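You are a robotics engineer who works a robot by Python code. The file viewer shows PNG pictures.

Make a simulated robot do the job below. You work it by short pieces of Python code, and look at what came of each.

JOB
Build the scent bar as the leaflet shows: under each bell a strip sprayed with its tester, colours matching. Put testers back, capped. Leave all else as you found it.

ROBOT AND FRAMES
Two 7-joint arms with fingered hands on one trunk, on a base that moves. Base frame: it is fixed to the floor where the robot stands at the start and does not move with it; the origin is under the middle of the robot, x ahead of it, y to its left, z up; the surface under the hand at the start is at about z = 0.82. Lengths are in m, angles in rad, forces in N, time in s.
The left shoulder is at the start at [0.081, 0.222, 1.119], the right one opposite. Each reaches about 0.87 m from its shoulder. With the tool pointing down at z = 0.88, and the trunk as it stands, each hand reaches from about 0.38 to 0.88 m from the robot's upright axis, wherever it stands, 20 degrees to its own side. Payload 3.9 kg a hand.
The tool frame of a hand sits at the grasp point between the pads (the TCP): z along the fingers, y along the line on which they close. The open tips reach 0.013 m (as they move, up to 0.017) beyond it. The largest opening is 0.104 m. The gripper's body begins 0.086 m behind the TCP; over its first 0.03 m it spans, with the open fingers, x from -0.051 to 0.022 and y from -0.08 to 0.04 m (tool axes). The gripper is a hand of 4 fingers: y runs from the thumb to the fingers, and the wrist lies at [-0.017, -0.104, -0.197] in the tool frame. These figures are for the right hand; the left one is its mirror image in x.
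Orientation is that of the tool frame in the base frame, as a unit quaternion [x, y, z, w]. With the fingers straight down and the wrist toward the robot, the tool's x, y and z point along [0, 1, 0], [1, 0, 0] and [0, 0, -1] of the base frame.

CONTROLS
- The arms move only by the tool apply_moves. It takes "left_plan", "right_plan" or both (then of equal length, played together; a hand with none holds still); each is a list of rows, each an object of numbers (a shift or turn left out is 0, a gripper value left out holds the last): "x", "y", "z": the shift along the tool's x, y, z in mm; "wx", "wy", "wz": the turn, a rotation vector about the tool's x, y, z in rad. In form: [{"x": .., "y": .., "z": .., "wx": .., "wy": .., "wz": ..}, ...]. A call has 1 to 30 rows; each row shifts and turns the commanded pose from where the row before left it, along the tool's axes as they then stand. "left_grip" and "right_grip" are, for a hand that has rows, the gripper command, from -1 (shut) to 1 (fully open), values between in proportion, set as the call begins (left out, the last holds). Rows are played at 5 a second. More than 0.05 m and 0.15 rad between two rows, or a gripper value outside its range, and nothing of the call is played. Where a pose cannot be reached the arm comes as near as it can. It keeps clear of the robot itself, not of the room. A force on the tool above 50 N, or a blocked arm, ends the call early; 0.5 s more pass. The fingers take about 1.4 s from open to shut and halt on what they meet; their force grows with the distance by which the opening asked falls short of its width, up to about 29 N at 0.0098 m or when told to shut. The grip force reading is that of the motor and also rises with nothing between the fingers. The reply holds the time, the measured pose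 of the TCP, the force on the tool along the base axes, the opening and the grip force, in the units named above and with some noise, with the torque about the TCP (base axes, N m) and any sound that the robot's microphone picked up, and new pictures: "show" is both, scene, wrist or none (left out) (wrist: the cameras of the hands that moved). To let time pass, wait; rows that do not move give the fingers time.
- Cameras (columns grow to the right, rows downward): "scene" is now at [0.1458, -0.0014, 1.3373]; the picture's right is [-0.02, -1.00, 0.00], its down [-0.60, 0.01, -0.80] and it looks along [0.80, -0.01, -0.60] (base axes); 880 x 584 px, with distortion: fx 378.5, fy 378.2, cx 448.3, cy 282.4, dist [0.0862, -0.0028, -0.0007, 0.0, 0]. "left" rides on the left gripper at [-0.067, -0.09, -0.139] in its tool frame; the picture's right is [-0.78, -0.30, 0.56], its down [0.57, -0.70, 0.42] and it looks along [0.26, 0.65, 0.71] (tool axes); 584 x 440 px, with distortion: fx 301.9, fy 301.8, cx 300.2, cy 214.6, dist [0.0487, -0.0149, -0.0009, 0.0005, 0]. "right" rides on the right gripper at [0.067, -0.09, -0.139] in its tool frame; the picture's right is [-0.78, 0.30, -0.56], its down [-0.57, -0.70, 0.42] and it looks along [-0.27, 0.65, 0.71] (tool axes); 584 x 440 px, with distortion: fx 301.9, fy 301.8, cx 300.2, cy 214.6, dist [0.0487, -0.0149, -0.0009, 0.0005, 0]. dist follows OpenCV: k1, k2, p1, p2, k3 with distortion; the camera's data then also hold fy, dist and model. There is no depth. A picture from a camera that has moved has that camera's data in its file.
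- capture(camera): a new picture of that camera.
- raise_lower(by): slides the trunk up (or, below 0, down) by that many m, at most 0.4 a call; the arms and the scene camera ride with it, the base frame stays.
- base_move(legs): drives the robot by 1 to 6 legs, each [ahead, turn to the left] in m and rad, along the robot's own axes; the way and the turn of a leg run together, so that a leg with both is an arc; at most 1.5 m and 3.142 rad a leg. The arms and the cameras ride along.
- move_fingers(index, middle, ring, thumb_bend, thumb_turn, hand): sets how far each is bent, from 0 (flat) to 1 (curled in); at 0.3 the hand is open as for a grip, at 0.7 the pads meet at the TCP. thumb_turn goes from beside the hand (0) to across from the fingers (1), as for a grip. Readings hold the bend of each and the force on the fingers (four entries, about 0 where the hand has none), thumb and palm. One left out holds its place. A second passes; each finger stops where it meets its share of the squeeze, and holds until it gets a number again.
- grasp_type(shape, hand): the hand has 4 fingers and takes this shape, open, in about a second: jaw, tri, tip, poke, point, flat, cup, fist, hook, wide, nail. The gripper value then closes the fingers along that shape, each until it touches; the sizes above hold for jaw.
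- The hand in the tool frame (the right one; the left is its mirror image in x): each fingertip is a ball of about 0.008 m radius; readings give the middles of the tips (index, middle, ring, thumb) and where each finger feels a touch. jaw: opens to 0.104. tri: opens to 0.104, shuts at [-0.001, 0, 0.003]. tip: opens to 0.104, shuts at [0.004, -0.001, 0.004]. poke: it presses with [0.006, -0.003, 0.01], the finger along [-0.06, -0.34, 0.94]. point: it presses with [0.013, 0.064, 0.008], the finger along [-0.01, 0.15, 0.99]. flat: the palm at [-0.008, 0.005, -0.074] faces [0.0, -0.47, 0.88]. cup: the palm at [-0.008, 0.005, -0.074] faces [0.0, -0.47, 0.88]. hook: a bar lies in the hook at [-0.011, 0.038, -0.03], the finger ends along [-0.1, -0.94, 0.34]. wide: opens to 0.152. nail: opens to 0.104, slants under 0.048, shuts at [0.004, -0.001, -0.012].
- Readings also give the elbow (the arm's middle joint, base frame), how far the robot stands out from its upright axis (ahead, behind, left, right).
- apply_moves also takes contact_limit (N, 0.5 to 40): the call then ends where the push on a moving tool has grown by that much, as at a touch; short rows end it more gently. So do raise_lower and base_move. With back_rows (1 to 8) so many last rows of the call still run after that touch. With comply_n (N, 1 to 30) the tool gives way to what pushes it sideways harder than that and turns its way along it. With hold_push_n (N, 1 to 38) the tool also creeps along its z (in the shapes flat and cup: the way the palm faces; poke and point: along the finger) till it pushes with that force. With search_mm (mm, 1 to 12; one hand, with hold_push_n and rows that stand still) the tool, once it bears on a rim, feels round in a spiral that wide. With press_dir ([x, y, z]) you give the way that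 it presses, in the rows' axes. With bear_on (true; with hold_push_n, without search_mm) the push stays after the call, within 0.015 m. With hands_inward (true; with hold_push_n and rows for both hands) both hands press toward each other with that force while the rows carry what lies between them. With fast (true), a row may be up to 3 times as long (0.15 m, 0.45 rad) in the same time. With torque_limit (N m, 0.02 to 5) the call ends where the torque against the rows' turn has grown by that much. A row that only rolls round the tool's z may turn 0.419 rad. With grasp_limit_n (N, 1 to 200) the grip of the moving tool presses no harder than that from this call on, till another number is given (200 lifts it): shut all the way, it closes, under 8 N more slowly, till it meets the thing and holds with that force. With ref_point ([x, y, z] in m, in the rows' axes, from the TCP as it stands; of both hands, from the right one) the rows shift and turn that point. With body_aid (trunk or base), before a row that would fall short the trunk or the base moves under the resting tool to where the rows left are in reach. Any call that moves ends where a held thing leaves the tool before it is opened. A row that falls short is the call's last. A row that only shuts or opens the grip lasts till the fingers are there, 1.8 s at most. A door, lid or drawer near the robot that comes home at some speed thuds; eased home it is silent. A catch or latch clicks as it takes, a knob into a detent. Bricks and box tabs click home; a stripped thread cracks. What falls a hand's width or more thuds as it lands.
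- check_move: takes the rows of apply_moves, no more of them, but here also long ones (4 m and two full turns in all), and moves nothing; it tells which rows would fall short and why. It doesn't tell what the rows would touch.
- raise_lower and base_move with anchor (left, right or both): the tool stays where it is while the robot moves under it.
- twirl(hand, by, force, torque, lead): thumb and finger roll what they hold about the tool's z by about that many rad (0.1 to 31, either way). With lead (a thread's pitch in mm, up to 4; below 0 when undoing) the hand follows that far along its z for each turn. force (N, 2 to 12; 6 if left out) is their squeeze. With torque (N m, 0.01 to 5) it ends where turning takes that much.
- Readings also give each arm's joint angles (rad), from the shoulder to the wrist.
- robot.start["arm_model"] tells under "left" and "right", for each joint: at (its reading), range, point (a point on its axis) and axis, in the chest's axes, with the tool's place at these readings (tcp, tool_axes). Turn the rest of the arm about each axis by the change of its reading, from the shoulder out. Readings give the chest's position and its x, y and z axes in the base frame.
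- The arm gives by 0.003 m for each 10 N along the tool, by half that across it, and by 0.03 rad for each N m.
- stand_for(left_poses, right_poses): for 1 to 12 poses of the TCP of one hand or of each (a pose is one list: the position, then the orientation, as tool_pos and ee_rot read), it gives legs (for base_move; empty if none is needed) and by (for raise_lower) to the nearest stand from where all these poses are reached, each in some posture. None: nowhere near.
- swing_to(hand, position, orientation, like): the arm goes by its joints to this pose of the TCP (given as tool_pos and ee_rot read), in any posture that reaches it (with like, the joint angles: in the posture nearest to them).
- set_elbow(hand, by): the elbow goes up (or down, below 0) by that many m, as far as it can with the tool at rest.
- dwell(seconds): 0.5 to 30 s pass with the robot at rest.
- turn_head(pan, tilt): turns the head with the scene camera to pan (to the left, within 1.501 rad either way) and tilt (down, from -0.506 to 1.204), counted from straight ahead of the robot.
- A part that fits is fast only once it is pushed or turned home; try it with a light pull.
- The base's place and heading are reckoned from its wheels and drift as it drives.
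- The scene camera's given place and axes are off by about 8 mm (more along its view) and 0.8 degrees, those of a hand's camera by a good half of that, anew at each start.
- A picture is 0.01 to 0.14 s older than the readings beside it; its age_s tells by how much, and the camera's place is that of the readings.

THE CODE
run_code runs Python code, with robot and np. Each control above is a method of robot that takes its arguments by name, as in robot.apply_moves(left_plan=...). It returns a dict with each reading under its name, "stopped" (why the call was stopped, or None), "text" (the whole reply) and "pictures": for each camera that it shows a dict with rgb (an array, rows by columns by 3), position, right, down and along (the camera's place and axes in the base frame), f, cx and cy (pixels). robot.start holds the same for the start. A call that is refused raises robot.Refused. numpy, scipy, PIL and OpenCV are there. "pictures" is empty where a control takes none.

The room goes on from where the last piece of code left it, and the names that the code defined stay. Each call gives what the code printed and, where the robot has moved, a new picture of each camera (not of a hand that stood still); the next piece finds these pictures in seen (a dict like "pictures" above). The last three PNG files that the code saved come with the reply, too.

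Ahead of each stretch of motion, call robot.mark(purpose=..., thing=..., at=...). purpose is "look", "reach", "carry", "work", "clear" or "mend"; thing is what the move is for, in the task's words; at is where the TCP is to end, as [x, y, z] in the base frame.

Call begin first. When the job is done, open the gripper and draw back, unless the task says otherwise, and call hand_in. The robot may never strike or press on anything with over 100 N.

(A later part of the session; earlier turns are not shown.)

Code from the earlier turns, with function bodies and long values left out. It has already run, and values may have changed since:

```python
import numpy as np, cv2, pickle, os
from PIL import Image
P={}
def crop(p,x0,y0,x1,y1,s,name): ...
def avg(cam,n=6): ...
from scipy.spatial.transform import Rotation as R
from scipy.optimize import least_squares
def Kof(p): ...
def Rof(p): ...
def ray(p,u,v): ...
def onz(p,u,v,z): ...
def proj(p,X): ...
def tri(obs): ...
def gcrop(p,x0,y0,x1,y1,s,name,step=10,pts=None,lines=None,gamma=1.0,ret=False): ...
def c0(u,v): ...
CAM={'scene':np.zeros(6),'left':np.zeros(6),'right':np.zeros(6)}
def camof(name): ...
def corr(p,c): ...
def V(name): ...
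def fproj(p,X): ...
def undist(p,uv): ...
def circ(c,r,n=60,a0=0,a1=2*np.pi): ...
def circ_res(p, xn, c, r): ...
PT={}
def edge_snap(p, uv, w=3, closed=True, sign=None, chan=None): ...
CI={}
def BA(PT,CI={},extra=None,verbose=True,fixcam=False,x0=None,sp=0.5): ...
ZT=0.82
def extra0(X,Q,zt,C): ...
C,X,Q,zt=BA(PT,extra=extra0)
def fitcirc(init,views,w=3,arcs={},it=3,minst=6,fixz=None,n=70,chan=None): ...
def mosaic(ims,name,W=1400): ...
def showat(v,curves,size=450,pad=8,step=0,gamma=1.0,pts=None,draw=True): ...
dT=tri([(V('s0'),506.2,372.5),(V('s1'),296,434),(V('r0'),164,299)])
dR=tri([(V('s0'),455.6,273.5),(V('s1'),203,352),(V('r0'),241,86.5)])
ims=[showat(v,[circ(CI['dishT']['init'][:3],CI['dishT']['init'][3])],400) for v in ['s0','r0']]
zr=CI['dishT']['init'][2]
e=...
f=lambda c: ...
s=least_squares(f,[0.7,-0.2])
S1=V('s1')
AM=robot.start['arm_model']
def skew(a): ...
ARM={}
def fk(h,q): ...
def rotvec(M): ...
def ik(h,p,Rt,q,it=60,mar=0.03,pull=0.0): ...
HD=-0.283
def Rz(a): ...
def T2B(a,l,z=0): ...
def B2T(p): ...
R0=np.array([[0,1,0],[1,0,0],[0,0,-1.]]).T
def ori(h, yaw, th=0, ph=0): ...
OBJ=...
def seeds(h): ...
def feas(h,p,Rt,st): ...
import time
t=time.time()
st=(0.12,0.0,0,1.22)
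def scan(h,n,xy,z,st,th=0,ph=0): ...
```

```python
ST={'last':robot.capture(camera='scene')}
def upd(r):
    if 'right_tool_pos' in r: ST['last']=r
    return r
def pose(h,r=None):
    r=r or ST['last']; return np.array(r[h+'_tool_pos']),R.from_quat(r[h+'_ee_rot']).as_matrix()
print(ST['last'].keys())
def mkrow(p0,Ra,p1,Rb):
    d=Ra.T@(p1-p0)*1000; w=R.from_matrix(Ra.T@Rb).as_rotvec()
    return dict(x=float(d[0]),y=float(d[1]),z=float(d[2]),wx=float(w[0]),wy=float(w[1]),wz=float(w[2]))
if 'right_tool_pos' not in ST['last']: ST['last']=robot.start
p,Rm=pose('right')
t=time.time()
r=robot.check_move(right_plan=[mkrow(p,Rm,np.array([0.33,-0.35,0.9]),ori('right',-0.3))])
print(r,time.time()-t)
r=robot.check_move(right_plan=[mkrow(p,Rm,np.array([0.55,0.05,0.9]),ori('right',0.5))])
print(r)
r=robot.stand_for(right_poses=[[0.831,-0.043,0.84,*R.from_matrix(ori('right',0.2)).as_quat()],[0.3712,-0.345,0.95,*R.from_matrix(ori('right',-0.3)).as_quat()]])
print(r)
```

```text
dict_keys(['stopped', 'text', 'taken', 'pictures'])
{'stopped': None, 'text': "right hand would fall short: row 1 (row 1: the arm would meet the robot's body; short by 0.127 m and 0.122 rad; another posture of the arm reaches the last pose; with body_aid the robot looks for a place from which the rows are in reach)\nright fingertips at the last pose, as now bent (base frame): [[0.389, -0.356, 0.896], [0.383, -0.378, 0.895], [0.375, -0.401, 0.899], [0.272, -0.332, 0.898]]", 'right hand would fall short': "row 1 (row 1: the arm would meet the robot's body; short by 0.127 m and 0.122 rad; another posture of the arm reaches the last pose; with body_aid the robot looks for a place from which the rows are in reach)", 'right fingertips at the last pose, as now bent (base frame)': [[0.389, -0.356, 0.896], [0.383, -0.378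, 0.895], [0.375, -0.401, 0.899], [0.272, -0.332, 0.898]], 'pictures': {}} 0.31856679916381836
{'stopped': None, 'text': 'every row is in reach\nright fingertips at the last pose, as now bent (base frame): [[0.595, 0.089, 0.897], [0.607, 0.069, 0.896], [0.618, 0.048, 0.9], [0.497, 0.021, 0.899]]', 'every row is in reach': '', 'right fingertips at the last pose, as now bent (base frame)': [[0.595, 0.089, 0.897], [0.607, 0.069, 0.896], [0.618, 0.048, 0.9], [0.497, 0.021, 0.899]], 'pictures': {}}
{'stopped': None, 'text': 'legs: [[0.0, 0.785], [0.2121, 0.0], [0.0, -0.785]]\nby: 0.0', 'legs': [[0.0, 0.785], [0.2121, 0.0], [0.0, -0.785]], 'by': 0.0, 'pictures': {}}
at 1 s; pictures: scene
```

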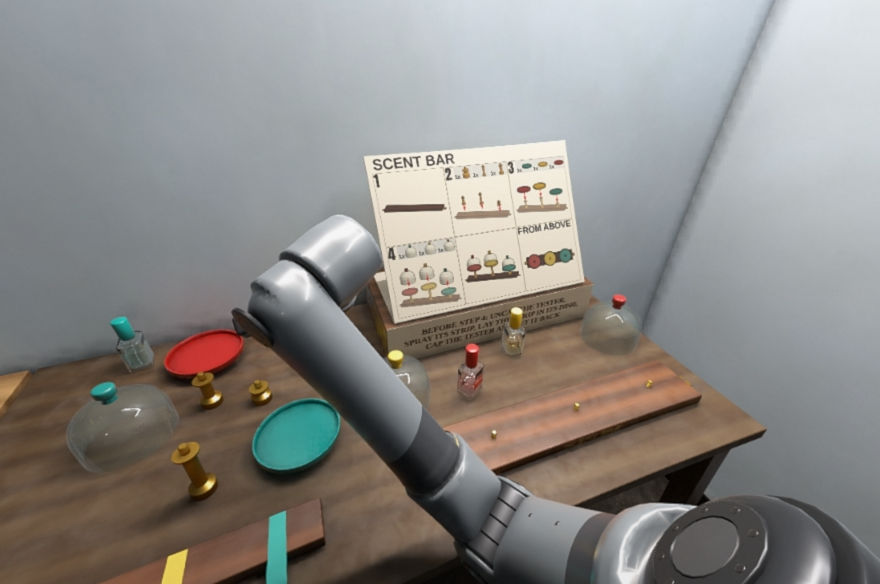

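```python
def chk(h,poses,st=None,ret=False):
    p,Rm=pose(h); rows=[]
    r=ST['last']; cp=np.array(r['chest position']); hd=r['robot x, y, heading'][2]
    for q,Rq in poses:
        q=np.array(q,float)
        if st is not None:
            a,l,h_,cz=st; c=T2B(a,l,cz); Rb=Rz(hd)@Rz(HD+h_).T
            q=cp+Rb@(q-c); Rq=Rb@Rq
        rows.append(mkrow(p,Rm,q,Rq)); p,Rm=q,Rq
    try: t=robot.check_move(**{h+'_plan':rows})['text'].split('\n')[0]
    except robot.Refused as e: t='REFUSED '+str(e)
    return t
def at(n,z): return np.array([*OBJ[n][:2],z])
def oT(h,yawdeg,th=0,ph=0): return ori(h,HD+np.radians(yawdeg),np.radians(th),np.radians(ph))
def short(t):
    if t.startswith('every'): return 'ok'
    import re
    return t[24:150]
for st in [(0.09,0.11,0,1.2),(0.09,0.11,0,1.3)]:
    print(st)
    for y in [-30,0,30,60]:
        print(' peg1',y,short(chk('right',[(at('med',0.86),oT('right',20)),(at('med',1.0),oT('right',20)),(at('peg1',1.0),oT('right',y)),(at('peg1',0.87),oT('right',y))],st)))
    print(' dishR',short(chk('right',[(at('dishR',0.9),oT('right',20)),(at('dishR',0.84),oT('right',20))],st)))
    for l in [0.07,0.27]:
        print(' strip',l,short(chk('right',[(T2B(0.39,l,0.95),oT('right',90)),(T2B(0.39,l,0.84),oT('right',90))],st)))
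    for y in [-60,-30,0]:
        print(' dish2',y,short(chk('right',[(at('peg2',1.05),oT('right',y)),(at('peg2',0.93),oT('right',y))],st)))
```

```text
(0.09, 0.11, 0, 1.2)
 peg1 -30 ort: row 3, 4 (row 3: the arm would meet the robot's body; short by 0.104 m and 0.192 rad; another posture of the arm reaches 
 peg1 0 ort: row 3, 4 (row 3: the arm would meet the robot's body; short by 0.131 m and 0.105 rad; another posture of the arm reaches 
 peg1 30 ort: row 3, 4 (row 3: joint 4, 6 at its end (1 is at the shoulder); short by 0.139 m and 0.052 rad; another posture of the arm
 peg1 60 ok
 dishR ok
 strip 0.07 ort: row 1, 2 (row 1: joint 4, 6 at its end (1 is at the shoulder); short by 0.12 m and 0.628 rad; another posture of the arm 
 strip 0.27 ok
 dish2 -60 ok
 dish2 -30 ok
 dish2 0 ok
(0.09, 0.11, 0, 1.3)
 peg1 -30 ort: row 3 (row 3: the arm would meet the robot's body; short by 0.029 m and 0.052 rad; another posture of the arm reaches the
 peg1 0 ort: row 3, 4 (row 3: the arm would meet the robot's body; short by 0.069 m and 0.052 rad; another posture of the arm reaches 
 peg1 30 ok
 peg1 60 ok
 dishR ort: row 2 (row 2: the arm is stretched; short by 0.027 m and 0.0 rad; the last pose is in reach with the trunk moved by -0.05
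 strip 0.07 ok
 strip 0.27 ok
 dish2 -60 ok
 dish2 -30 ok
 dish2 0 ok
at 1 s; pictures: scene
```

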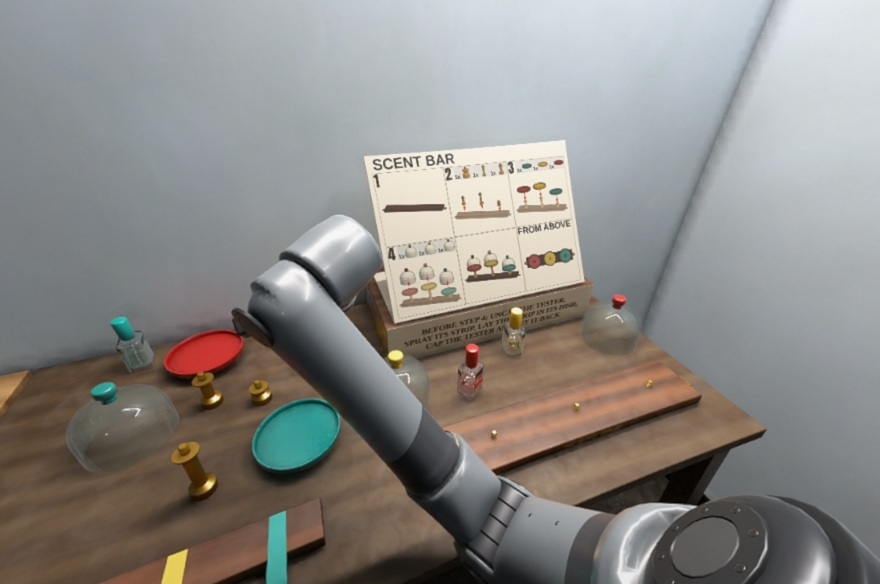

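```python
def sh2(t):
    if t.startswith('every'): return 'ok'
    import re
    m=re.search(r'\(row (\d+): ([^;]*); short by ([\d.]+) m and ([\d.]+)',t)
    return f'r{m.group(1)}:{m.group(2)[:22]}:{m.group(3)}' if m else t[:80]
for st in [(0.10,0.14,0,1.26),(0.08,0.15,0.1,1.25),(0.10,0.18,0.0,1.26),(0.11,0.16,-0.15,1.26)]:
    print(st)
    print(' peg1',[(y,sh2(chk('right',[(at('med',0.86),oT('right',20)),(at('med',1.0),oT('right',20)),(at('peg1',1.0),oT('right',y)),(at('peg1',0.87),oT('right',y)),(at('peg1',1.06),oT('right',y))],st))) for y in [0,20,40,60]])
    print(' dishR',[(y,sh2(chk('right',[(at('dishR',0.9),oT('right',y)),(at('dishR',0.835),oT('right',y))],st))) for y in [10,30,50]])
    print(' strip',[(l,sh2(chk('right',[(T2B(0.5,l,0.95),oT('right',80)),(T2B(0.39,l,0.9),oT('right',90)),(T2B(0.39,l,0.84),oT('right',90))],st))) for l in [0.07,0.17,0.27]])
    print(' peg3',[(y,sh2(chk('right',[(at('peg2',1.0),oT('right',y)),(at('peg3',1.0),oT('right',y)),(at('peg3',0.85),oT('right',y))],st))) for y in [-60,-20,20]])
    print(' bellR',[(y,sh2(chk('right',[(at('peg2',1.05),oT('right',y)),(at('bellR',1.0),oT('right',y)),(at('bellR',0.91),oT('right',y))],st))) for y in [-60,-20,20]])
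    print(' botT L',[(y,sh2(chk('left',[(at('botT',1.0),oT('left',y,th)),(at('botT',0.86),oT('left',y,th))],st))) for y,th in [(0,0),(0,45),(45,45)]])
    print(' botT R',[(y,sh2(chk('right',[(at('botT',1.0),oT('right',y,th)),(at('botT',0.86),oT('right',y,th))],st))) for y,th in [(30,0),(0,45),(-30,45)]])
```

```text
(0.1, 0.14, 0, 1.26)
 peg1 [(0, 'r3:the arm would meet the:0.125'), (20, 'r3:the arm would meet the:0.109'), (40, 'ok'), (60, 'ok')]
 dishR [(10, 'ok'), (30, 'ok'), (50, 'ok')]
 strip [(0.07, 'ok'), (0.17, 'ok'), (0.27, 'ok')]
 peg3 [(-60, 'ok'), (-20, 'ok'), (20, 'ok')]
 bellR [(-60, 'ok'), (-20, 'ok'), (20, 'ok')]
 botT L [(0, 'ok'), (0, 'ok'), (45, 'ok')]
 botT R [(30, 'r1:the arm is stretched:0.008'), (0, 'r2:the arm is stretched:0.03'), (-30, 'ok')]
(0.08, 0.15, 0.1, 1.25)
 peg1 [(0, 'r3:the arm would meet the:0.132'), (20, 'r4:joint 3 at its end (1 :0.024'), (40, 'ok'), (60, 'ok')]
 dishR [(10, 'ok'), (30, 'ok'), (50, 'ok')]
 strip [(0.07, 'ok'), (0.17, 'ok'), (0.27, 'ok')]
 peg3 [(-60, 'ok'), (-20, 'ok'), (20, 'ok')]
 bellR [(-60, 'ok'), (-20, 'ok'), (20, 'r3:the arm is stretched:0.056')]
 botT L [(0, 'ok'), (0, 'r2:the arm is stretched:0.023'), (45, 'ok')]
 botT R [(30, 'r2:the arm is stretched:0.093'), (0, 'ok'), (-30, 'ok')]
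(0.1, 0.18, 0.0, 1.26)
 peg1 [(0, 'r3:the arm would meet the:0.098'), (20, 'ok'), (40, 'ok'), (60, 'ok')]
 dishR [(10, 'ok'), (30, 'ok'), (50, 'ok')]
 strip [(0.07, 'ok'), (0.17, 'ok'), (0.27, 'ok')]
 peg3 [(-60, 'ok'), (-20, 'ok'), (20, 'ok')]
 bellR [(-60, 'ok'), (-20, 'ok'), (20, 'r2:the arm is stretched:0.02')]
 botT L [(0, 'ok'), (0, 'ok'), (45, 'ok')]
 botT R [(30, 'r2:the arm is stretched:0.069'), (0, 'ok'), (-30, 'ok')]
(0.11, 0.16, -0.15, 1.26)
 peg1 [(0, 'r5:the arm would meet the:0.059'), (20, 'ok'), (40, 'ok'), (60, 'ok')]
 dishR [(10, 'ok'), (30, 'ok'), (50, 'r2:the arm is stretched:0.042')]
 strip [(0.07, 'ok'), (0.17, 'ok'), (0.27, 'ok')]
 peg3 [(-60, 'ok'), (-20, 'ok'), (20, 'ok')]
 bellR [(-60, 'ok'), (-20, 'ok'), (20, 'r2:the arm is stretched:0.005')]
 botT L [(0, 'ok'), (0, 'ok'), (45, 'ok')]
 botT R [(30, 'r1:the arm is stretched:0.03'), (0, 'r2:the arm is stretched:0.076'), (-30, 'r2:the arm would meet the:0.033')]
at 1 s; pictures: scene
```

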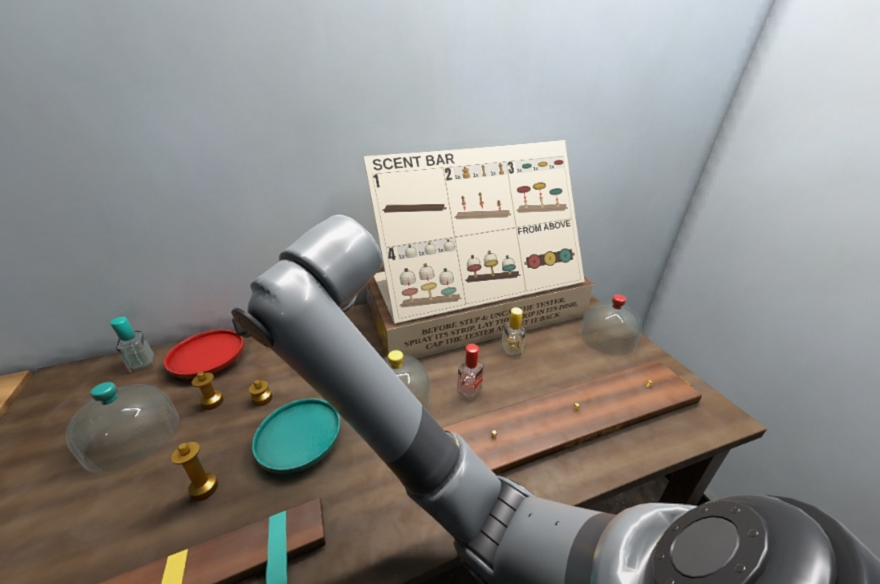

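```python
robot.mark(purpose='reach',thing='stand for the scent bar parts',at=[0.5576,-0.1596,1.113])
r=upd(robot.raise_lower(by=0.145))
robot.mark(purpose='look',thing='room for the base at the table leg',at=[0.5576,-0.1596,1.113])
r=upd(robot.turn_head(pan=0.0,tilt=1.05))
print(r['text'])
P['s2']=avg('scene');P['r2']=avg('right');P['l2']=avg('left')
gcrop(P['s2'],0,200,880,584,1.5,'a.png',40,gamma=0.45)
```

```text
t: 5.2
left_tool_pos: [0.5495, 0.2388, 1.1498]
left_ee_rot: [0.707, 0.707, 0.0, 0.0]
left_ft_force: [-0.3, 0.7, -1.4]
left_torque: [-0.01, -0.02, -0.02]
left_opening: 0.1036
left_gripper_force: 0.2
left_shape: jaw
left_bend: [0.3, 0.3, 0.3, 0.3, 0.98]
left_finger forces: [0.1, 0.0, 0.0, 0.0, 0.0, 0.0]
left_fingertips: [[-0.0121, 0.0588, 0.0026], [0.0118, 0.06, 0.0036], [0.0349, 0.0605, 0.0005], [0.0, -0.0596, 0.001]]
left_joint angles: [0.567, 0.419, -0.051, 2.162, 0.389, -2.009, 0.422]
left_elbow: [0.2593, 0.3201, 1.0567]
right_tool_pos: [0.5569, -0.159, 1.1128]
right_ee_rot: [0.707, 0.707, -0.001, 0.0]
right_ft_force: [-0.2, -0.3, -0.5]
right_torque: [-0.01, -0.02, 0.01]
right_opening: 0.1033
right_gripper_force: 0.0
right_shape: jaw
right_bend: [0.3, 0.3, 0.3, 0.3, 0.98]
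right_finger forces: [0.0, 0.0, 0.0, 0.0, 0.0, 0.0]
right_fingertips: [[0.0116, 0.0592, 0.0022], [-0.011, 0.0605, 0.0036], [-0.0347, 0.0602, 0.0001], [-0.0006, -0.0606, 0.0012]]
right_joint angles: [0.546, 0.166, -0.209, 2.1, 0.084, -1.96, 0.408]
right_elbow: [0.2529, -0.2479, 1.0301]
trunk travel left (down, up): [-0.714, 0.226]
robot x, y, heading: [-0.0006, 0.0044, -0.002]
stands out: [0.634, 0.235, 0.388, 0.309]
chest position: [-0.0001, -0.0, 1.2601]
chest axes: [[1.0, 0.0, -0.0001], [0.0, 1.0, 0.0], [0.0001, 0.0, 1.0]]
head pan, tilt: [0.0, 1.049]
at 5 s; pictures: scene, right, left, a.png
```

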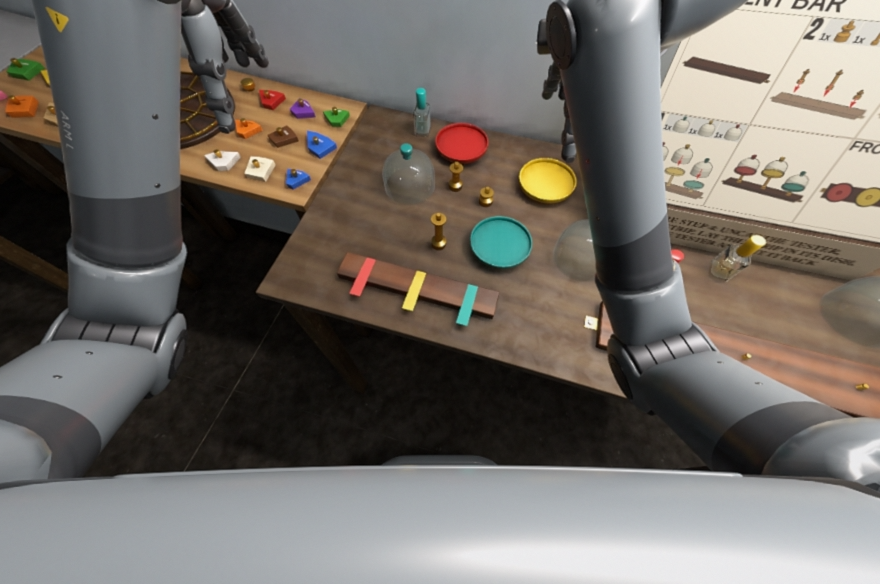

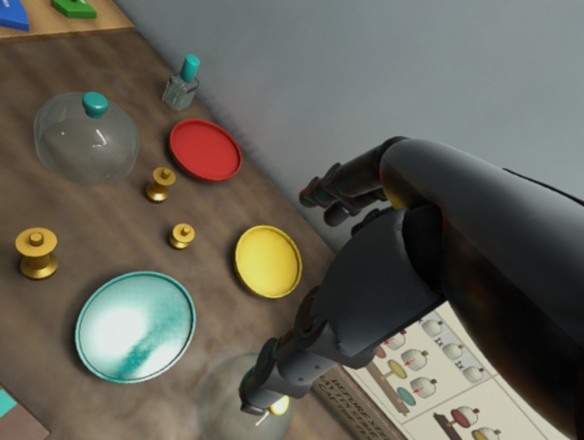

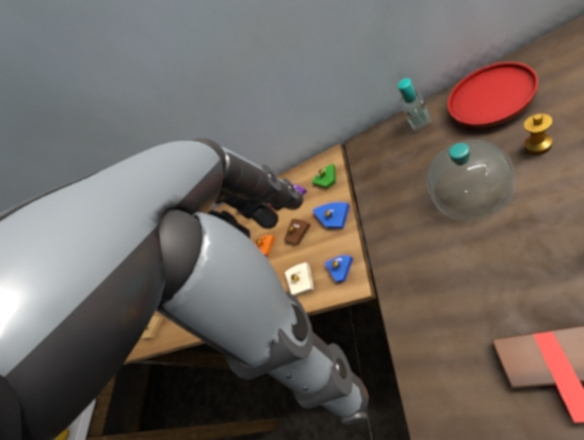

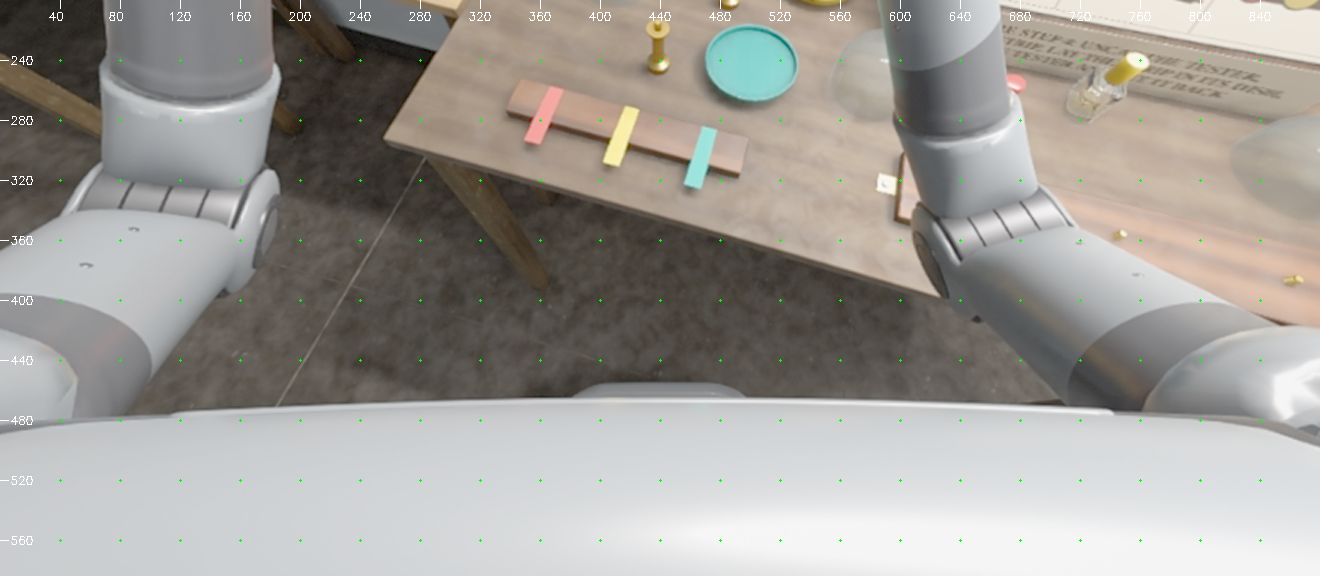

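```python
S2=V('s2')
print(S2['position'])
for z in [0.0,0.2,0.4,0.7]:
    print(z,onz(S2,440,455,z),onz(S2,383,465,z),onz(S2,497,464,z),onz(S2,200,473,z))
print('leg foot',B2T(onz(S2,361,391,0)),B2T(onz(S2,368,386,0)),B2T(onz(S2,352,385,0)))
print('tab',B2T(onz(S2,591,323,.822)),'boardFL',B2T(onz(S2,598,345,.84)))
# predict known points in the new views and show them
def pred(v,names,X,size=150,half=14):
    ims=[];p=V(v);H,W_=p['rgb'].shape[:2];out={}
    for n in names:
        c=(X[n]-p['position'])@p['along']
        if c<0.02: continue
        u,w=fproj(p,X[n])[0]
        if half<u<W_-half-1 and half<w<H-half-1:
            x0,y0=int(round(u))-half,int(round(w))-half
            im=gcrop(p,x0,y0,x0+2*half+1,y0+2*half+1,size/(2*half+1),None,0,pts=[(u,w)],ret=True)
            cv2.putText(im,f'{v} {n}',(2,12),0,0.45,(255,255,255),1);cv2.putText(im,f'{u:.1f},{w:.1f}',(2,size-5),0,0.45,(255,255,255),1)
            ims.append(im)
    return ims
names=['tallpin','medpin','shortpin','knobT','capT','knobY','capY','peg1','rackFL','rackFR','srBL','stBL','kG','kB2','t2F']
ims=pred('s2',names,X,174)+pred('r2',names,X,174)+pred('l2',names,X,174)
mosaic(ims,'a.png',1430)
```

```text
[ 0.1203 -0.0026  1.4503]
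0.0 [0.2519 0.001  0.    ] [0.2224 0.1939 0.    ] [ 0.2259 -0.194   0.    ] [0.213  0.7821 0.    ]
0.2 [0.2338 0.0005 0.2   ] [0.2083 0.1668 0.2   ] [ 0.2114 -0.1676  0.2   ] [0.2002 0.6739 0.2   ]
0.4 [0.2156 0.     0.4   ] [0.1942 0.1397 0.4   ] [ 0.1968 -0.1412  0.4   ] [0.1874 0.5657 0.4   ]
0.7 [ 0.1884 -0.0007  0.7   ] [0.1731 0.0991 0.7   ] [ 0.175  -0.1016  0.7   ] [0.1683 0.4034 0.7   ]
leg foot [0.3648 0.4174 0.    ] [0.389  0.3996 0.    ] [0.3761 0.4583 0.    ]
tab [ 0.4527 -0.1477  0.822 ] boardFL [ 0.4059 -0.1576  0.84  ]
at 5 s; pictures: a.png
```

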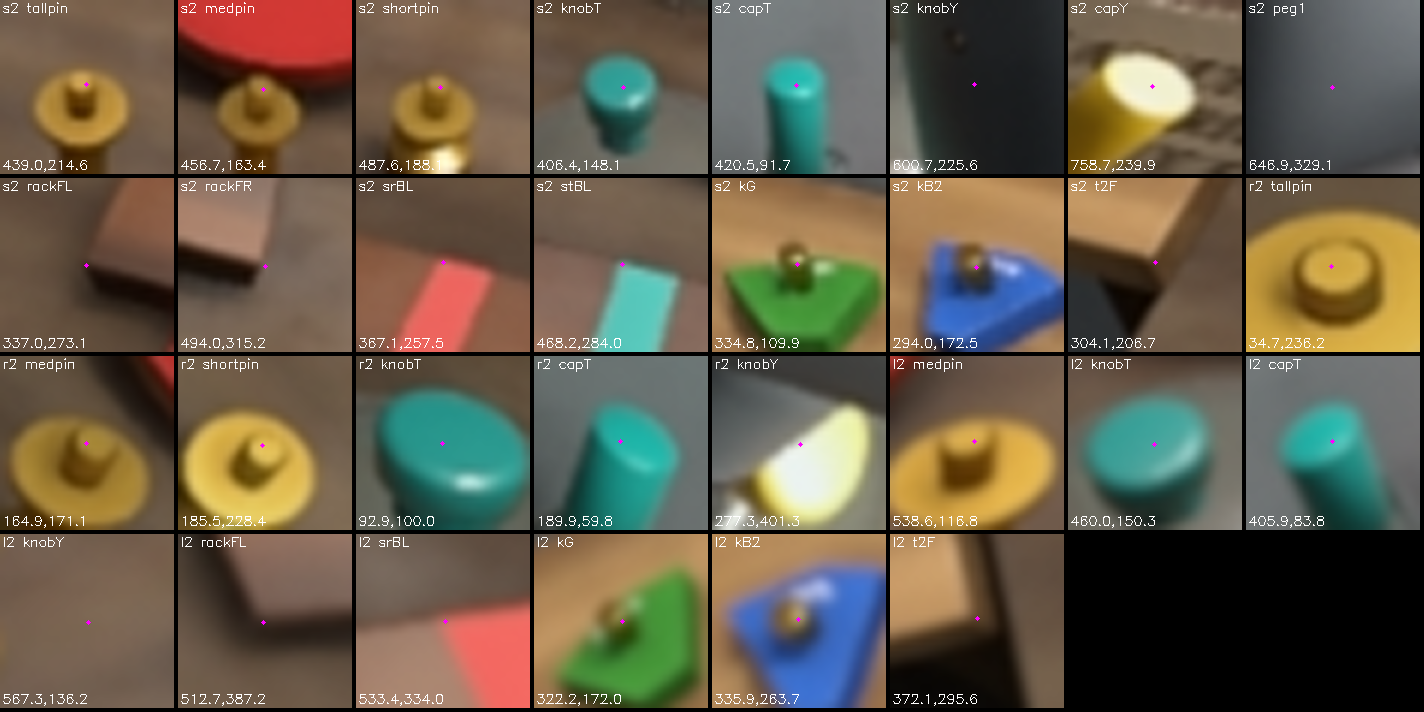

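```python
add={'tallpin':[('s2',438.2,214.4),('r2',35.7,236.9)],'medpin':[('s2',456.0,162.6),('r2',165.9,171.3),('l2',537.6,116.6)],'shortpin':[('s2',486.9,187.8),('r2',186.2,229.1)],
'knobT':[('s2',405.9,147.3),('r2',95.0,100.0),('l2',459.0,150.1)],'capT':[('s2',420.3,90.6),('r2',192.5,59.7),('l2',404.2,83.2)],'capY':[('s2',758.2,239.9)],
'srBL':[('s2',366.6,257.0),('l2',532.7,333.8)],'stBL':[('s2',467.7,283.7)],'kG':[('s2',334.3,109.3),('l2',320.9,171.3)],'kB2':[('s2',293.5,171.9),('l2',335.1,263.5)],'t2F':[('s2',303.8,206.2),('l2',371.3,295.4)]}
for n in add: PT[n]+=add[n]
tgt=T2B(0.095,0.16); cur=np.array(ST['last']['robot x, y, heading'])
d=tgt[:2]-np.array([0,0]); ang=np.arctan2(d[1],d[0])
legs=[[0,float(ang-cur[2])],[float(np.linalg.norm(d)),0],[0,float(HD-ang)]];print(legs)
robot.mark(purpose='reach',thing='stand for the scent bar parts',at=list(map(float,T2B(0.652,0.0,1.113))))
r=upd(robot.base_move(legs=legs)); print(r['stopped'])
robot.mark(purpose='look',thing='parts and board',at=list(map(float,T2B(0.652,0.0,1.113))))
r=upd(robot.turn_head(pan=-0.42,tilt=0.88))
print(r['text'])
P['s3']=avg('scene');P['r3']=avg('right');P['l3']=avg('left')
```

```text
[[0, 0.7539850888344328], [0.18607794065928396, 0], [0, -1.0349850888344327]]
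None
t: 12.8
left_tool_pos: [0.7268, 0.2101, 1.1509]
left_ee_rot: [0.798, 0.603, 0.001, 0.0]
left_ft_force: [-0.2, 0.3, -0.6]
left_torque: [-0.03, -0.01, 0.01]
left_opening: 0.1036
left_gripper_force: 0.1
left_shape: jaw
left_bend: [0.3, 0.3, 0.3, 0.3, 0.98]
left_finger forces: [0.1, 0.0, 0.0, 0.0, 0.0, 0.0]
left_fingertips: [[-0.0121, 0.0588, 0.0026], [0.0118, 0.06, 0.0036], [0.0349, 0.0605, 0.0005], [0.0, -0.0596, 0.001]]
left_joint angles: [0.567, 0.419, -0.051, 2.164, 0.389, -2.012, 0.424]
left_elbow: [0.4678, 0.3632, 1.0593]
right_tool_pos: [0.6258, -0.1768, 1.1138]
right_ee_rot: [0.798, 0.603, 0.0, 0.0]
right_ft_force: [-0.4, -1.4, 0.0]
right_torque: [0.0, 0.01, -0.02]
right_opening: 0.1036
right_gripper_force: 0.0
right_shape: jaw
right_bend: [0.3, 0.3, 0.3, 0.3, 0.98]
right_finger forces: [0.1, 0.1, 0.0, 0.0, 0.0, 0.1]
right_fingertips: [[0.0116, 0.0592, 0.0022], [-0.011, 0.0605, 0.0036], [-0.0347, 0.0602, 0.0001], [-0.0006, -0.0606, 0.0012]]
right_joint angles: [0.546, 0.166, -0.209, 2.1, 0.084, -1.96, 0.408]
right_elbow: [0.3111, -0.1762, 1.0306]
trunk travel left (down, up): [-0.714, 0.226]
robot x, y, heading: [0.1309, 0.1312, -0.278]
stands out: [0.634, 0.235, 0.387, 0.309]
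chest position: [0.1335, 0.1283, 1.2609]
chest axes: [[0.9623, -0.2721, -0.0002], [0.2721, 0.9623, 0.0], [0.0002, -0.0001, 1.0]]
head pan, tilt: [-0.421, 0.88]
at 13 s; pictures: scene, right, left
```

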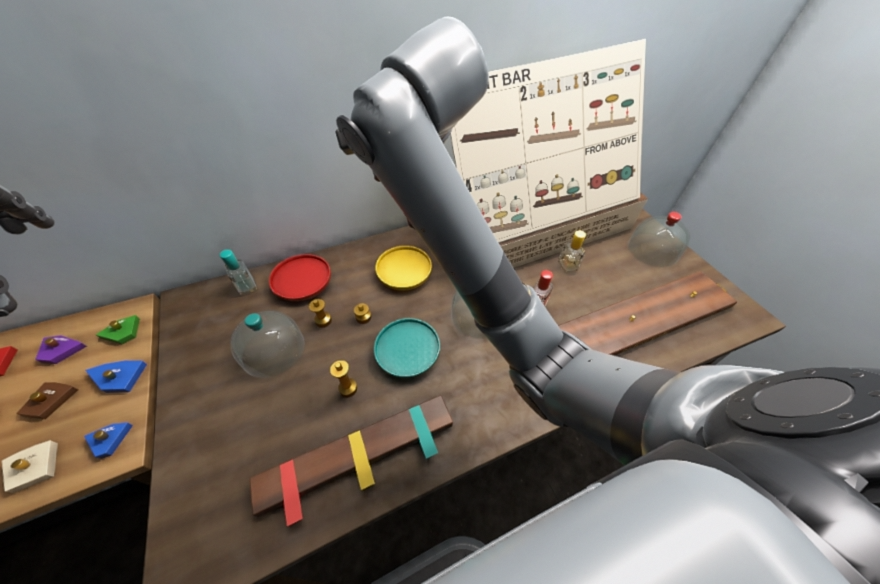

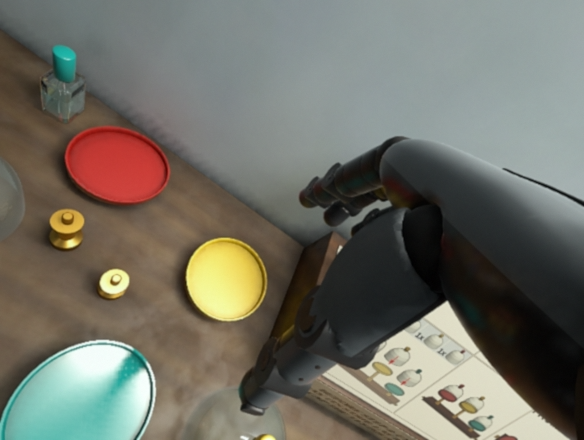

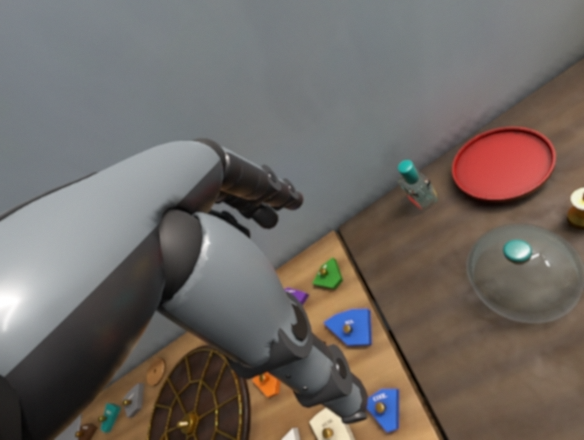

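```python
C,X,Q,zt=BA(PT,extra=extra0,verbose=False); CAM.update({c:C[c].copy() for c in C}); print({c:np.round(C[c]*1000,1) for c in C})
X['peg2']=np.array([0.3297,-0.4883,0.853]);X['peg3']=np.array([0.2872,-0.631,0.853]);X['knobR']=np.array([0.4115,-0.7109,0.9248])
names=['tallpin','medpin','shortpin','knobT','capT','knobY','knobR','capY','capR','peg2','peg3','rackFL','rackFR','srBL','stBL','syBR','kG','kB1','kB2','t2F']
ims=pred('s3',names,X,174)+pred('r3',names,X,174)+pred('l3',names,X,174)
mosaic(ims,'a.png',1430)
```

```text
{'scene': array([ 3.4,  0. , -2.2, -9. , 16.6, -8.4]), 'left': array([-1.9,  0.1,  3.9,  2.4,  5.8,  1.3]), 'right': array([ 2.9,  3. ,  2.9,  2.4, -2.9,  0.8])}
at 13 s; pictures: a.png
```

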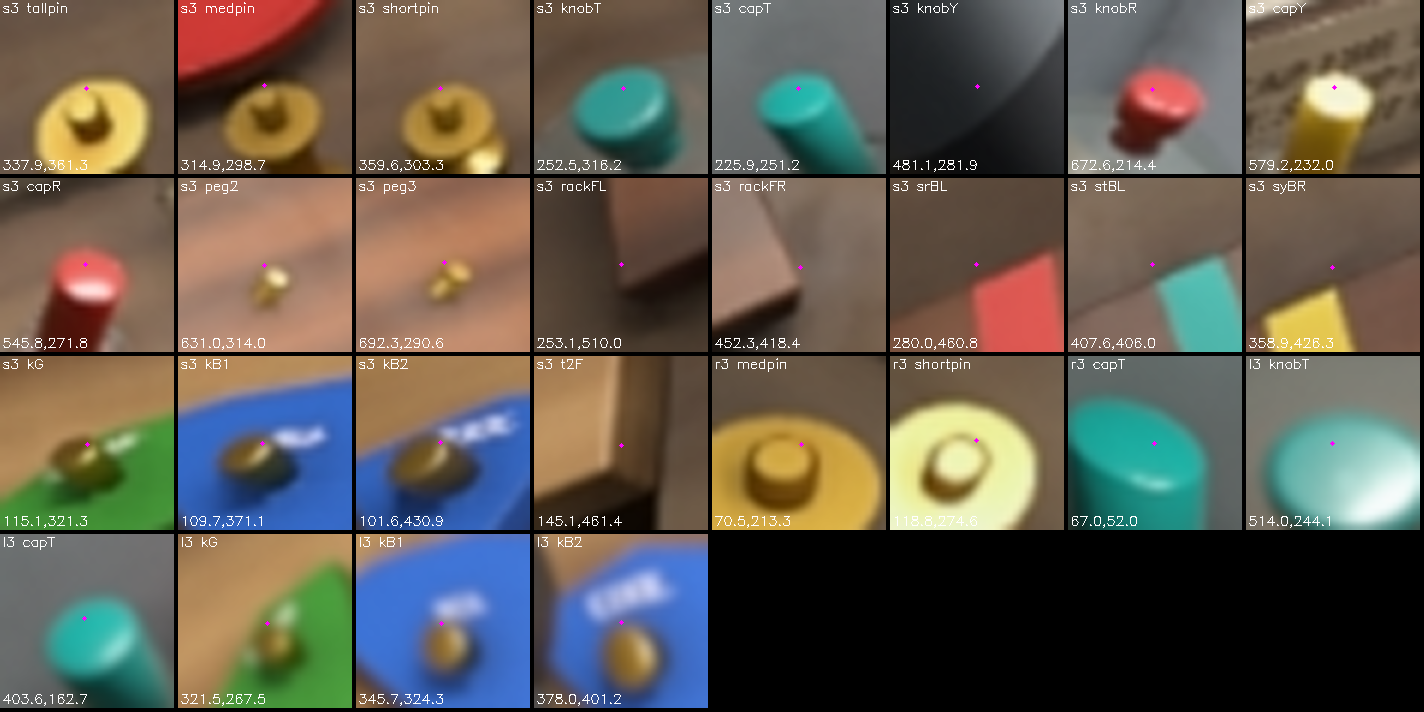

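```python
add={'tallpin':[('s3',337.4,364.5)],'medpin':[('s3',315.6,301.5),('r3',67.3,216.1)],'shortpin':[('s3',360.1,305.8),('r3',115.6,278.4)],'knobT':[('s3',252.2,318.9),('l3',517.3,248.6)],
'capT':[('s3',225.7,252.9),('r3',64.2,52.7),('l3',405.3,166.0)],'capY':[('s3',579.9,233.5)],'capR':[('s3',546.6,273.6)],'rackFL':[('s3',253.4,514.3)],'rackFR':[('s3',452.1,421.4)],'srBL':[('s3',279.3,464.5)],
'stBL':[('s3',408.1,409.2)],'syBR':[('s3',359.4,429.6)],'kG':[('s3',114.6,324.1),('l3',323.0,271.3)],'kB1':[('s3',108.5,374.1),('l3',346.5,328.5)],'kB2':[('s3',100.1,434.6),('l3',379.5,406.7)],'t2F':[('s3',144.1,465.2)]}
for n in add: PT[n]+=add[n]
PT['knobR']=[('s1',618.8,298.5),('s3',674.3,215.4)]
PT['peg2']=[('s1',576.2,404.2),('s3',633.0,316.2)]
PT['peg3']=[('s1',649.4,381.6),('s3',694.5,292.3)]
for v in ['s0','s1','r0','l0','s2','r2','l2']: P[v]['old']=True
CAM['old']=np.zeros(6)
def corr2(p,Cc,cam):
    q=corr(p,Cc[cam])
    if p.get('old'):
        D=Cc['old']; M=R.from_rotvec(D[3:]).as_matrix()
        q['position']=M@q['position']+D[:3]
        for k in ['right','down','along']: q[k]=M@q[k]
    return q
def V(name): return corr2(P[name],CAM,camof(name))
SIG={'scene':np.array([.005,.005,.008,.008,.008,.008]),'left':np.array([.003,.003,.0045,.005,.005,.005]),'right':np.array([.003,.003,.0045,.005,.005,.005]),'old':np.array([.01,.01,1e-4,3e-4,3e-4,.02])}
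def BA(PT,CI={},extra=None,verbose=True,sp=0.5):
    names=list(PT); cn=list(CI); cams=list(SIG); nc=6*len(cams)
    X0=[tri([(V(v),u,w) for v,u,w in PT[n]])[0] for n in names]
    x=np.r_[np.concatenate([CAM[c] for c in cams]),np.ravel(X0),np.ravel([CI[n]['init'] for n in cn]),ZT]
    und={(n,i):undist(P[v],uv) for n in cn for i,(v,uv) in enumerate(CI[n]['obs'])}
    views=sorted(set([o[0] for n in names for o in PT[n]]+[o[0] for n in cn for o in CI[n]['obs']]))
    byv={v:([i for i,n in enumerate(names) for o in PT[n] if o[0]==v],np.array([o[1:] for n in names for o in PT[n] if o[0]==v],float)) for v in views}
    cache={}
    def unpack(x):
        C={c:x[6*i:6*i+6] for i,c in enumerate(cams)}
        X={n:x[nc+3*i:nc+3+3*i] for i,n in enumerate(names)}
        o=nc+3*len(names); Q={n:x[o+4*i:o+4*i+4] for i,n in enumerate(cn)}
        return C,X,Q,x[-1]
    def res(x,show=False):
        C,X,Q,zt=unpack(x); key=x[:nc].tobytes()
        if key not in cache:
            if len(cache)>60: cache.clear()
            cache[key]={v:corr2(P[v],C,camof(v)) for v in views}
        W=cache[key]; r=[]; XA=x[nc:nc+3*len(names)].reshape(-1,3)
        for v in views:
            if len(byv[v][0]): r.append(((fproj(W[v],XA[byv[v][0]])-byv[v][1])/sp).ravel())
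        if show:
            for n in names: print(n,X[n],' '.join(f'{v}:{np.linalg.norm(fproj(W[v],X[n])[0]-[u,w]):.1f}' for v,u,w in PT[n]))
        for n in cn:
            es=[]
            for i,(v,uv) in enumerate(CI[n]['obs']):
                e=circ_res(W[v],und[n,i],Q[n][:3],Q[n][3]); es.append((v,round(float(np.sqrt(np.mean(e**2))),2)))
                r.append(e/0.4*np.sqrt(min(1,8/len(e))))
            if show: print(n,Q[n],es)
        for c in cams: r.append(C[c]/SIG[c])
        r.append([(zt-0.82)/0.005])
        if extra: r.append(np.array(extra(X,Q,zt,C),float))
        return np.concatenate(r)
    s=least_squares(res,x,loss='soft_l1',f_scale=2.0,x_scale=0.01)
    if verbose: res(s.x,True)
    C,X,Q,zt=unpack(s.x)
    print({c:np.round(C[c]*1000,1) for c in C},'cost',s.cost)
    return C,X,Q,zt
def extra1(X,Q,zt,C):
    return extra0(X,Q,zt,C)+[(X['knobR'][2]-X['knobT'][2])/.0005,(X['peg1'][2]-X['peg2'][2])/.0003,(X['peg3'][2]-X['peg2'][2])/.0003]+list((X['peg1']+X['peg3']-2*X['peg2'])[:2]/.0005)
C,X,Q,zt=BA(PT,extra=extra1); CAM.update({c:C[c].copy() for c in C})
```

```text
tallpin [0.5588 0.0057 0.9132] s0:0.3 s1:0.8 r0:0.4 s2:0.3 r2:0.6 s3:0.7
medpin [ 0.7143 -0.0288  0.887 ] s0:0.4 s1:0.2 r0:0.8 l0:0.6 s2:0.4 r2:0.5 l2:0.6 s3:0.8 r3:0.5
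shortpin [ 0.6712 -0.0932  0.8618] s0:0.1 s1:0.2 r0:0.3 s2:0.4 r2:0.2 s3:0.3 r3:0.3
knobT [0.7158 0.0714 0.9228] s0:0.2 s1:0.2 l0:0.2 s2:0.1 r2:0.2 l2:0.3 s3:0.0 l3:0.0
capT [0.8923 0.0488 0.9196] s0:0.2 s1:0.8 l0:1.1 s2:0.0 r2:0.2 l2:0.4 s3:0.3 r3:0.8 l3:0.9
knobY [ 0.528  -0.2748  0.9229] s1:0.3 r0:0.1
rackBL [0.5248 0.1799 0.8399] s0:0.5 l0:0.2
rackFL [0.4779 0.1938 0.8399] s0:0.3 l0:0.3 s3:0.4
srBL [0.5128 0.1422 0.8403] s0:0.4 l0:0.3 s2:0.1 l2:0.1 s3:0.5
srBR [0.5078 0.1247 0.8402] s0:0.4 l0:0.1
capR [ 0.4714 -0.3883  0.9196] s0:0.1 s1:0.1 s3:0.1
capY [ 0.5001 -0.524   0.9196] s0:0.1 s1:0.1 s2:0.1 s3:0.1
peg1 [ 0.3668 -0.3455  0.8514] s0:0.2 s1:0.2
rackBR [ 0.4403 -0.1056  0.8401] s0:0.2 s1:0.2
rackFR [ 0.3943 -0.0929  0.84  ] s0:0.3 s1:0.2 s3:0.8
stBL [ 0.4569 -0.0491  0.8401] s0:0.3 s1:0.0 s2:0.0 s3:0.3
stBR [ 0.4519 -0.0676  0.8401] s0:0.1 s1:0.1
syBL [0.4854 0.0468 0.8401] s0:0.2 s1:0.1
syBR [0.4802 0.0289 0.8401] s0:0.1 s1:0.1 s3:0.2
kG [0.9226 0.256  0.8456] s0:0.2 l0:0.1 s2:0.1 l2:0.9 s3:0.1 l3:0.6
kB1 [0.8213 0.2855 0.8455] s0:0.2 l0:0.2 s3:0.1 l3:0.3
kB2 [0.721  0.3145 0.8456] s0:0.5 l0:0.6 s2:0.2 l2:0.0 s3:0.2 l3:0.2
t2F [0.6511 0.2898 0.8196] s0:0.1 l0:0.2 s2:0.2 l2:0.2 s3:0.1
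t2B [0.987  0.1931 0.8197] s0:0.3 l0:0.2
knobR [ 0.4077 -0.7133  0.9228] s1:0.4 s3:0.4
peg2 [ 0.3247 -0.4887  0.8514] s1:0.2 s3:0.1
peg3 [ 0.2825 -0.6318  0.8514] s1:0.2 s3:0.2
{'scene': array([ 3.7, -0.7, -2.4, -9.3, 16.2, -8. ]), 'left': array([-2. , -0.2,  3.4,  3. ,  5.8,  2. ]), 'right': array([ 3.3,  2.6,  1.2,  0.2, -3.3,  1.6]), 'old': array([-4.4,  1.5, -0. , -0. ,  0.1,  1.2])} cost 34.377441551124164
at 13 s; pictures: none, as the robot has not moved
```

```python
from scipy.spatial.transform import Slerp
def path(p0,R0_,wps,v=0.22,w=0.65,rad=0.04,acc=0.6,n=None,vend=0.0):
    # poses through way points [(p,R or None)], rounded corners, eased speed; returns poses at 5 a second
    ps=[np.array(p0,float)]+[np.array(a[0],float) for a in wps]; Rs=[R0_]+[a[1] for a in wps]
    seg=np.array([max(np.linalg.norm(ps[i+1]-ps[i]),1e-6) for i in range(len(ps)-1)]); cum=np.r_[0,np.cumsum(seg)]
    if Rs[-1] is None: Rs[-1]=[x for x in Rs if x is not None][-1]
    idx=[i for i in range(len(Rs)) if Rs[i] is not None]
    sl=Slerp(cum[idx],R.from_matrix([Rs[i] for i in idx])); Rs=list(sl(cum).as_matrix())
    ang=np.array([R.from_matrix(Rs[i].T@Rs[i+1]).magnitude() for i in range(len(seg))])
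    L=np.maximum(seg,ang*v/w); cum=np.r_[0,np.cumsum(L)]; N=600
    s=np.linspace(0,cum[-1],N); pos=np.stack([np.interp(s,cum,[p[k] for p in ps]) for k in range(3)],1)
    q=Slerp(cum,R.from_matrix(Rs))(np.clip(s,0,cum[-1])).as_quat()
    for i in range(1,N):
        if q[i]@q[i-1]<0: q[i]*=-1
    if len(ps)>2:
        k=int(rad/(s[1]-s[0])); k=min(k,N//3)
        P2=pos.copy();Q2=q.copy()
        for i in range(N):
            m=min(k,i,N-1-i); P2[i]=pos[i-m:i+m+1].mean(0); Q2[i]=q[i-m:i+m+1].mean(0)
        pos,q=P2,Q2/np.linalg.norm(Q2,axis=1)[:,None]
    rot=R.from_quat(q)
    ds=np.maximum(np.linalg.norm(np.diff(pos,axis=0),axis=1),(rot[:-1].inv()*rot[1:]).magnitude()*v/w)+1e-9
    S=np.r_[0,np.cumsum(ds)]; mid=(S[1:]+S[:-1])/2
    vel=np.minimum(v,np.minimum(np.sqrt(2*acc*mid),np.sqrt(vend**2+2*acc*0.6*(S[-1]-mid))))
    T=np.r_[0,np.cumsum(ds/vel)]
    m=max(1,int(np.ceil(T[-1]/0.2))) if n is None else n
    t=np.linspace(0,T[-1],m+1)[1:]
    pp=np.stack([np.interp(t,T,pos[:,k]) for k in range(3)],1); rr=Slerp(T,rot)(np.clip(t,0,T[-1])).as_matrix()
    return list(zip(pp,rr))
def torows(p,Rm,poses):
    rows=[]
    for q,Rq in poses: rows.append(mkrow(p,Rm,q,Rq)); p,Rm=q,Rq
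    return rows
def G(op,mx=0.104): return float(np.clip(2*op/mx-1,-1,1))
def brief(r,hs=('right',)):
    for h in hs:
        p,Rm=pose(h,r)
        print(h,'T',B2T(p),'B',p,'F',r[h+'_ft_force'],'M',r[h+'_torque'],'op',r[h+'_opening'],'gf',r[h+'_gripper_force'],'ff',r[h+'_finger forces'])
        print('   q',r[h+'_joint angles'],'elbowT',B2T(r[h+'_elbow']),'z',Rm[:,2],'tips',r[h+'_fingertips'])
    known={'stopped','text','t','pictures','trunk travel left (down, up)','robot x, y, heading','stands out','chest position','chest axes','head pan, tilt'}
    std={k for k in robot.start}
    print('t',r['t'],'stopped',r['stopped'],'chest z',r['chest position'][2],{k:v for k,v in r.items() if k not in known and k not in std})
def plan(hw,**kw):
    ps={h:path(*pose(h),hw[h],**kw) for h in hw}
    n=max(len(x) for x in ps.values())
    ps={h:(ps[h] if len(ps[h])==n else path(*pose(h),hw[h],**{**kw,'n':n})) for h in hw}
    return ps
def go(hw,grip={},pk={},check=True,dry=False,quiet=False,**kw):
    ps=plan(hw,**pk); rows={h:torows(*pose(h),ps[h]) for h in ps}; n=len(next(iter(rows.values())))
    if check and n<=30:
        t=robot.check_move(**{h+'_plan':rows[h] for h in rows})['text']
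        if not t.startswith('every') or dry:
            print('CHECK',n,t)
            return None
    elif n>30: print('too long',n); return None
    r=upd(robot.apply_moves(**{h+'_plan':rows[h] for h in rows},**{h+'_grip':g for h,g in grip.items()},**kw))
    if not quiet: print(n,'rows'); brief(r,list(hw))
    return r
def still(h,n=1,grip=None,**kw):
    a={h+'_plan':[{'x':0.0}]*n}
    if grip is not None: a[h+'_grip']=grip
    r=upd(robot.apply_moves(**a,**kw)); brief(r,[h]); return r
NV=[3]
def snap(*cams,n=4):
    NV[0]+=1; out=[]
    for c in cams: k=c[0]+str(NV[0]); P[k]=avg(c,n); P[k]['state']=ST['last']; out.append(k)
    print('views',out); return out
def mark(purpose,thing,p): robot.mark(purpose=purpose,thing=thing,at=[round(float(a),4) for a in p])
for n,k in dict(tall='tallpin',med='medpin',short='shortpin',bellT='knobT',bellY='knobY',bellR='knobR',botT='capT',botR='capR',botY='capY',peg1='peg1',peg2='peg2',peg3='peg3').items(): OBJ[n]=X[k][:2].copy()
ZT=0.8196
mark('reach','short stem',at('short',0.845))
r=upd(robot.grasp_type(shape='tri',hand='right')); brief(r)
r=go({'right':[(at('short',0.97)+T2B(-0.005,-0.01),None),(at('short',0.905),oT('right',15))]},grip={'right':G(0.058)})
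vs=snap('scene','right')
```

```text
right T [0.6502 0.005  1.1139] B [ 0.6257 -0.1767  1.1139] F [-0.3, 0.1, 0.7] M [0.0, 0.03, 0.02] op 0.1037 gf 0.1 ff [0.0, 0.0, 0.1, 0.0, 0.0, 0.0]
   q [0.546, 0.164, -0.209, 2.1, 0.084, -1.96, 0.408] elbowT [ 0.3479 -0.0823  1.0306] z [ 0.  0. -1.] tips [[0.0116, 0.0592, 0.0022], [-0.011, 0.0605, 0.0036], [-0.03, -0.0073, -0.0484], [-0.0006, -0.0606, 0.0012]]
t 13.7 stopped None chest z 1.2609 {}
8 rows
right T [0.6695 0.098  0.9026] B [ 0.6702 -0.0928  0.9026] F [-0.1, -0.2, 0.5] M [-0.01, -0.02, -0.07] op 0.0588 gf 0.1 ff [0.0, 0.0, 0.0, 0.0, 0.0, 0.0]
   q [0.304, 0.211, -0.532, 1.789, 0.089, -1.326, 0.426] elbowT [ 0.2805 -0.1003  0.9994] z [-0.0043 -0.0014 -1.    ] tips [[0.0098, 0.0371, 0.0037], [-0.0111, 0.0369, 0.0034], [-0.0304, -0.0068, -0.0537], [0.0007, -0.0375, 0.0032]]
t 15.9 stopped None chest z 1.2611 {"right joints allow a turn about the tool's z of": [1.047, -3.665]}
views ['s4', 'r4']
at 16 s; pictures: scene, right
```

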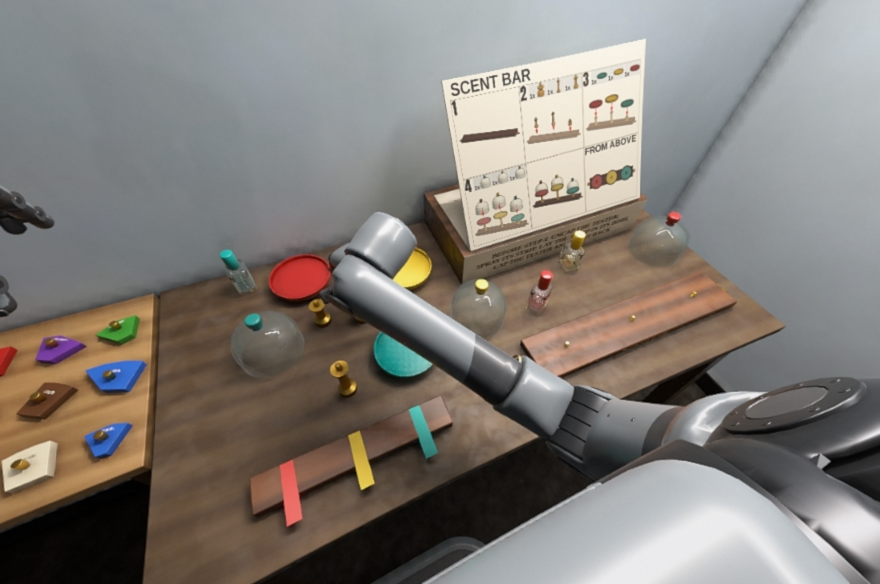

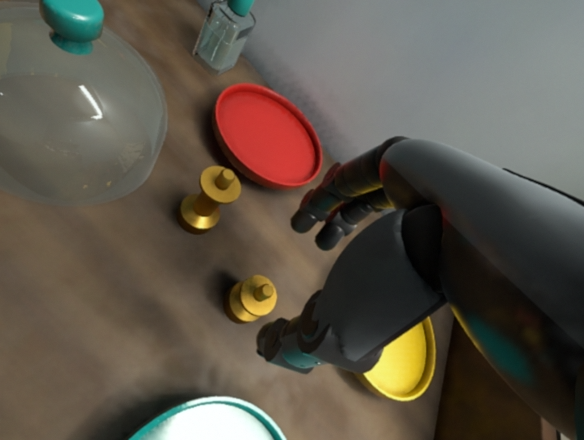

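```python
def tipsW(h,r=None):
    r=r or ST['last']; p,Rm=pose(h,r); return p+np.array(r[h+'_fingertips'])@Rm.T
def ball(v,c,r=0.008):
    p=V(v); d=c-p['position']; d/=np.linalg.norm(d); a=np.cross(d,[0,0,1]);a/=np.linalg.norm(a);b=np.cross(d,a); t=np.linspace(0,2*np.pi,30)
    return c+r*(np.cos(t)[:,None]*a+np.sin(t)[:,None]*b)
def stemc(xy,H,z0=None):
    z0=ZT if z0 is None else z0
    return [circ([*xy,z0],.0145),circ([*xy,z0+.011],.0145),circ([*xy,z0+H],.0145),circ([*xy,z0+H+.011],.0045)]
cs=stemc(OBJ['short'],0.031)+stemc(OBJ['med'],0.0565)+[ball('r4',c) for c in tipsW('right')[[0,1,3]]]
mosaic([showat('r4',cs,690,pad=15,step=10),showat('r4',cs,690,pad=15,draw=False),gcrop(P['s4'],510,265,745,385,5.5,None,10,ret=True)],'a.png')
```

```text
at 16 s; pictures: a.png
```

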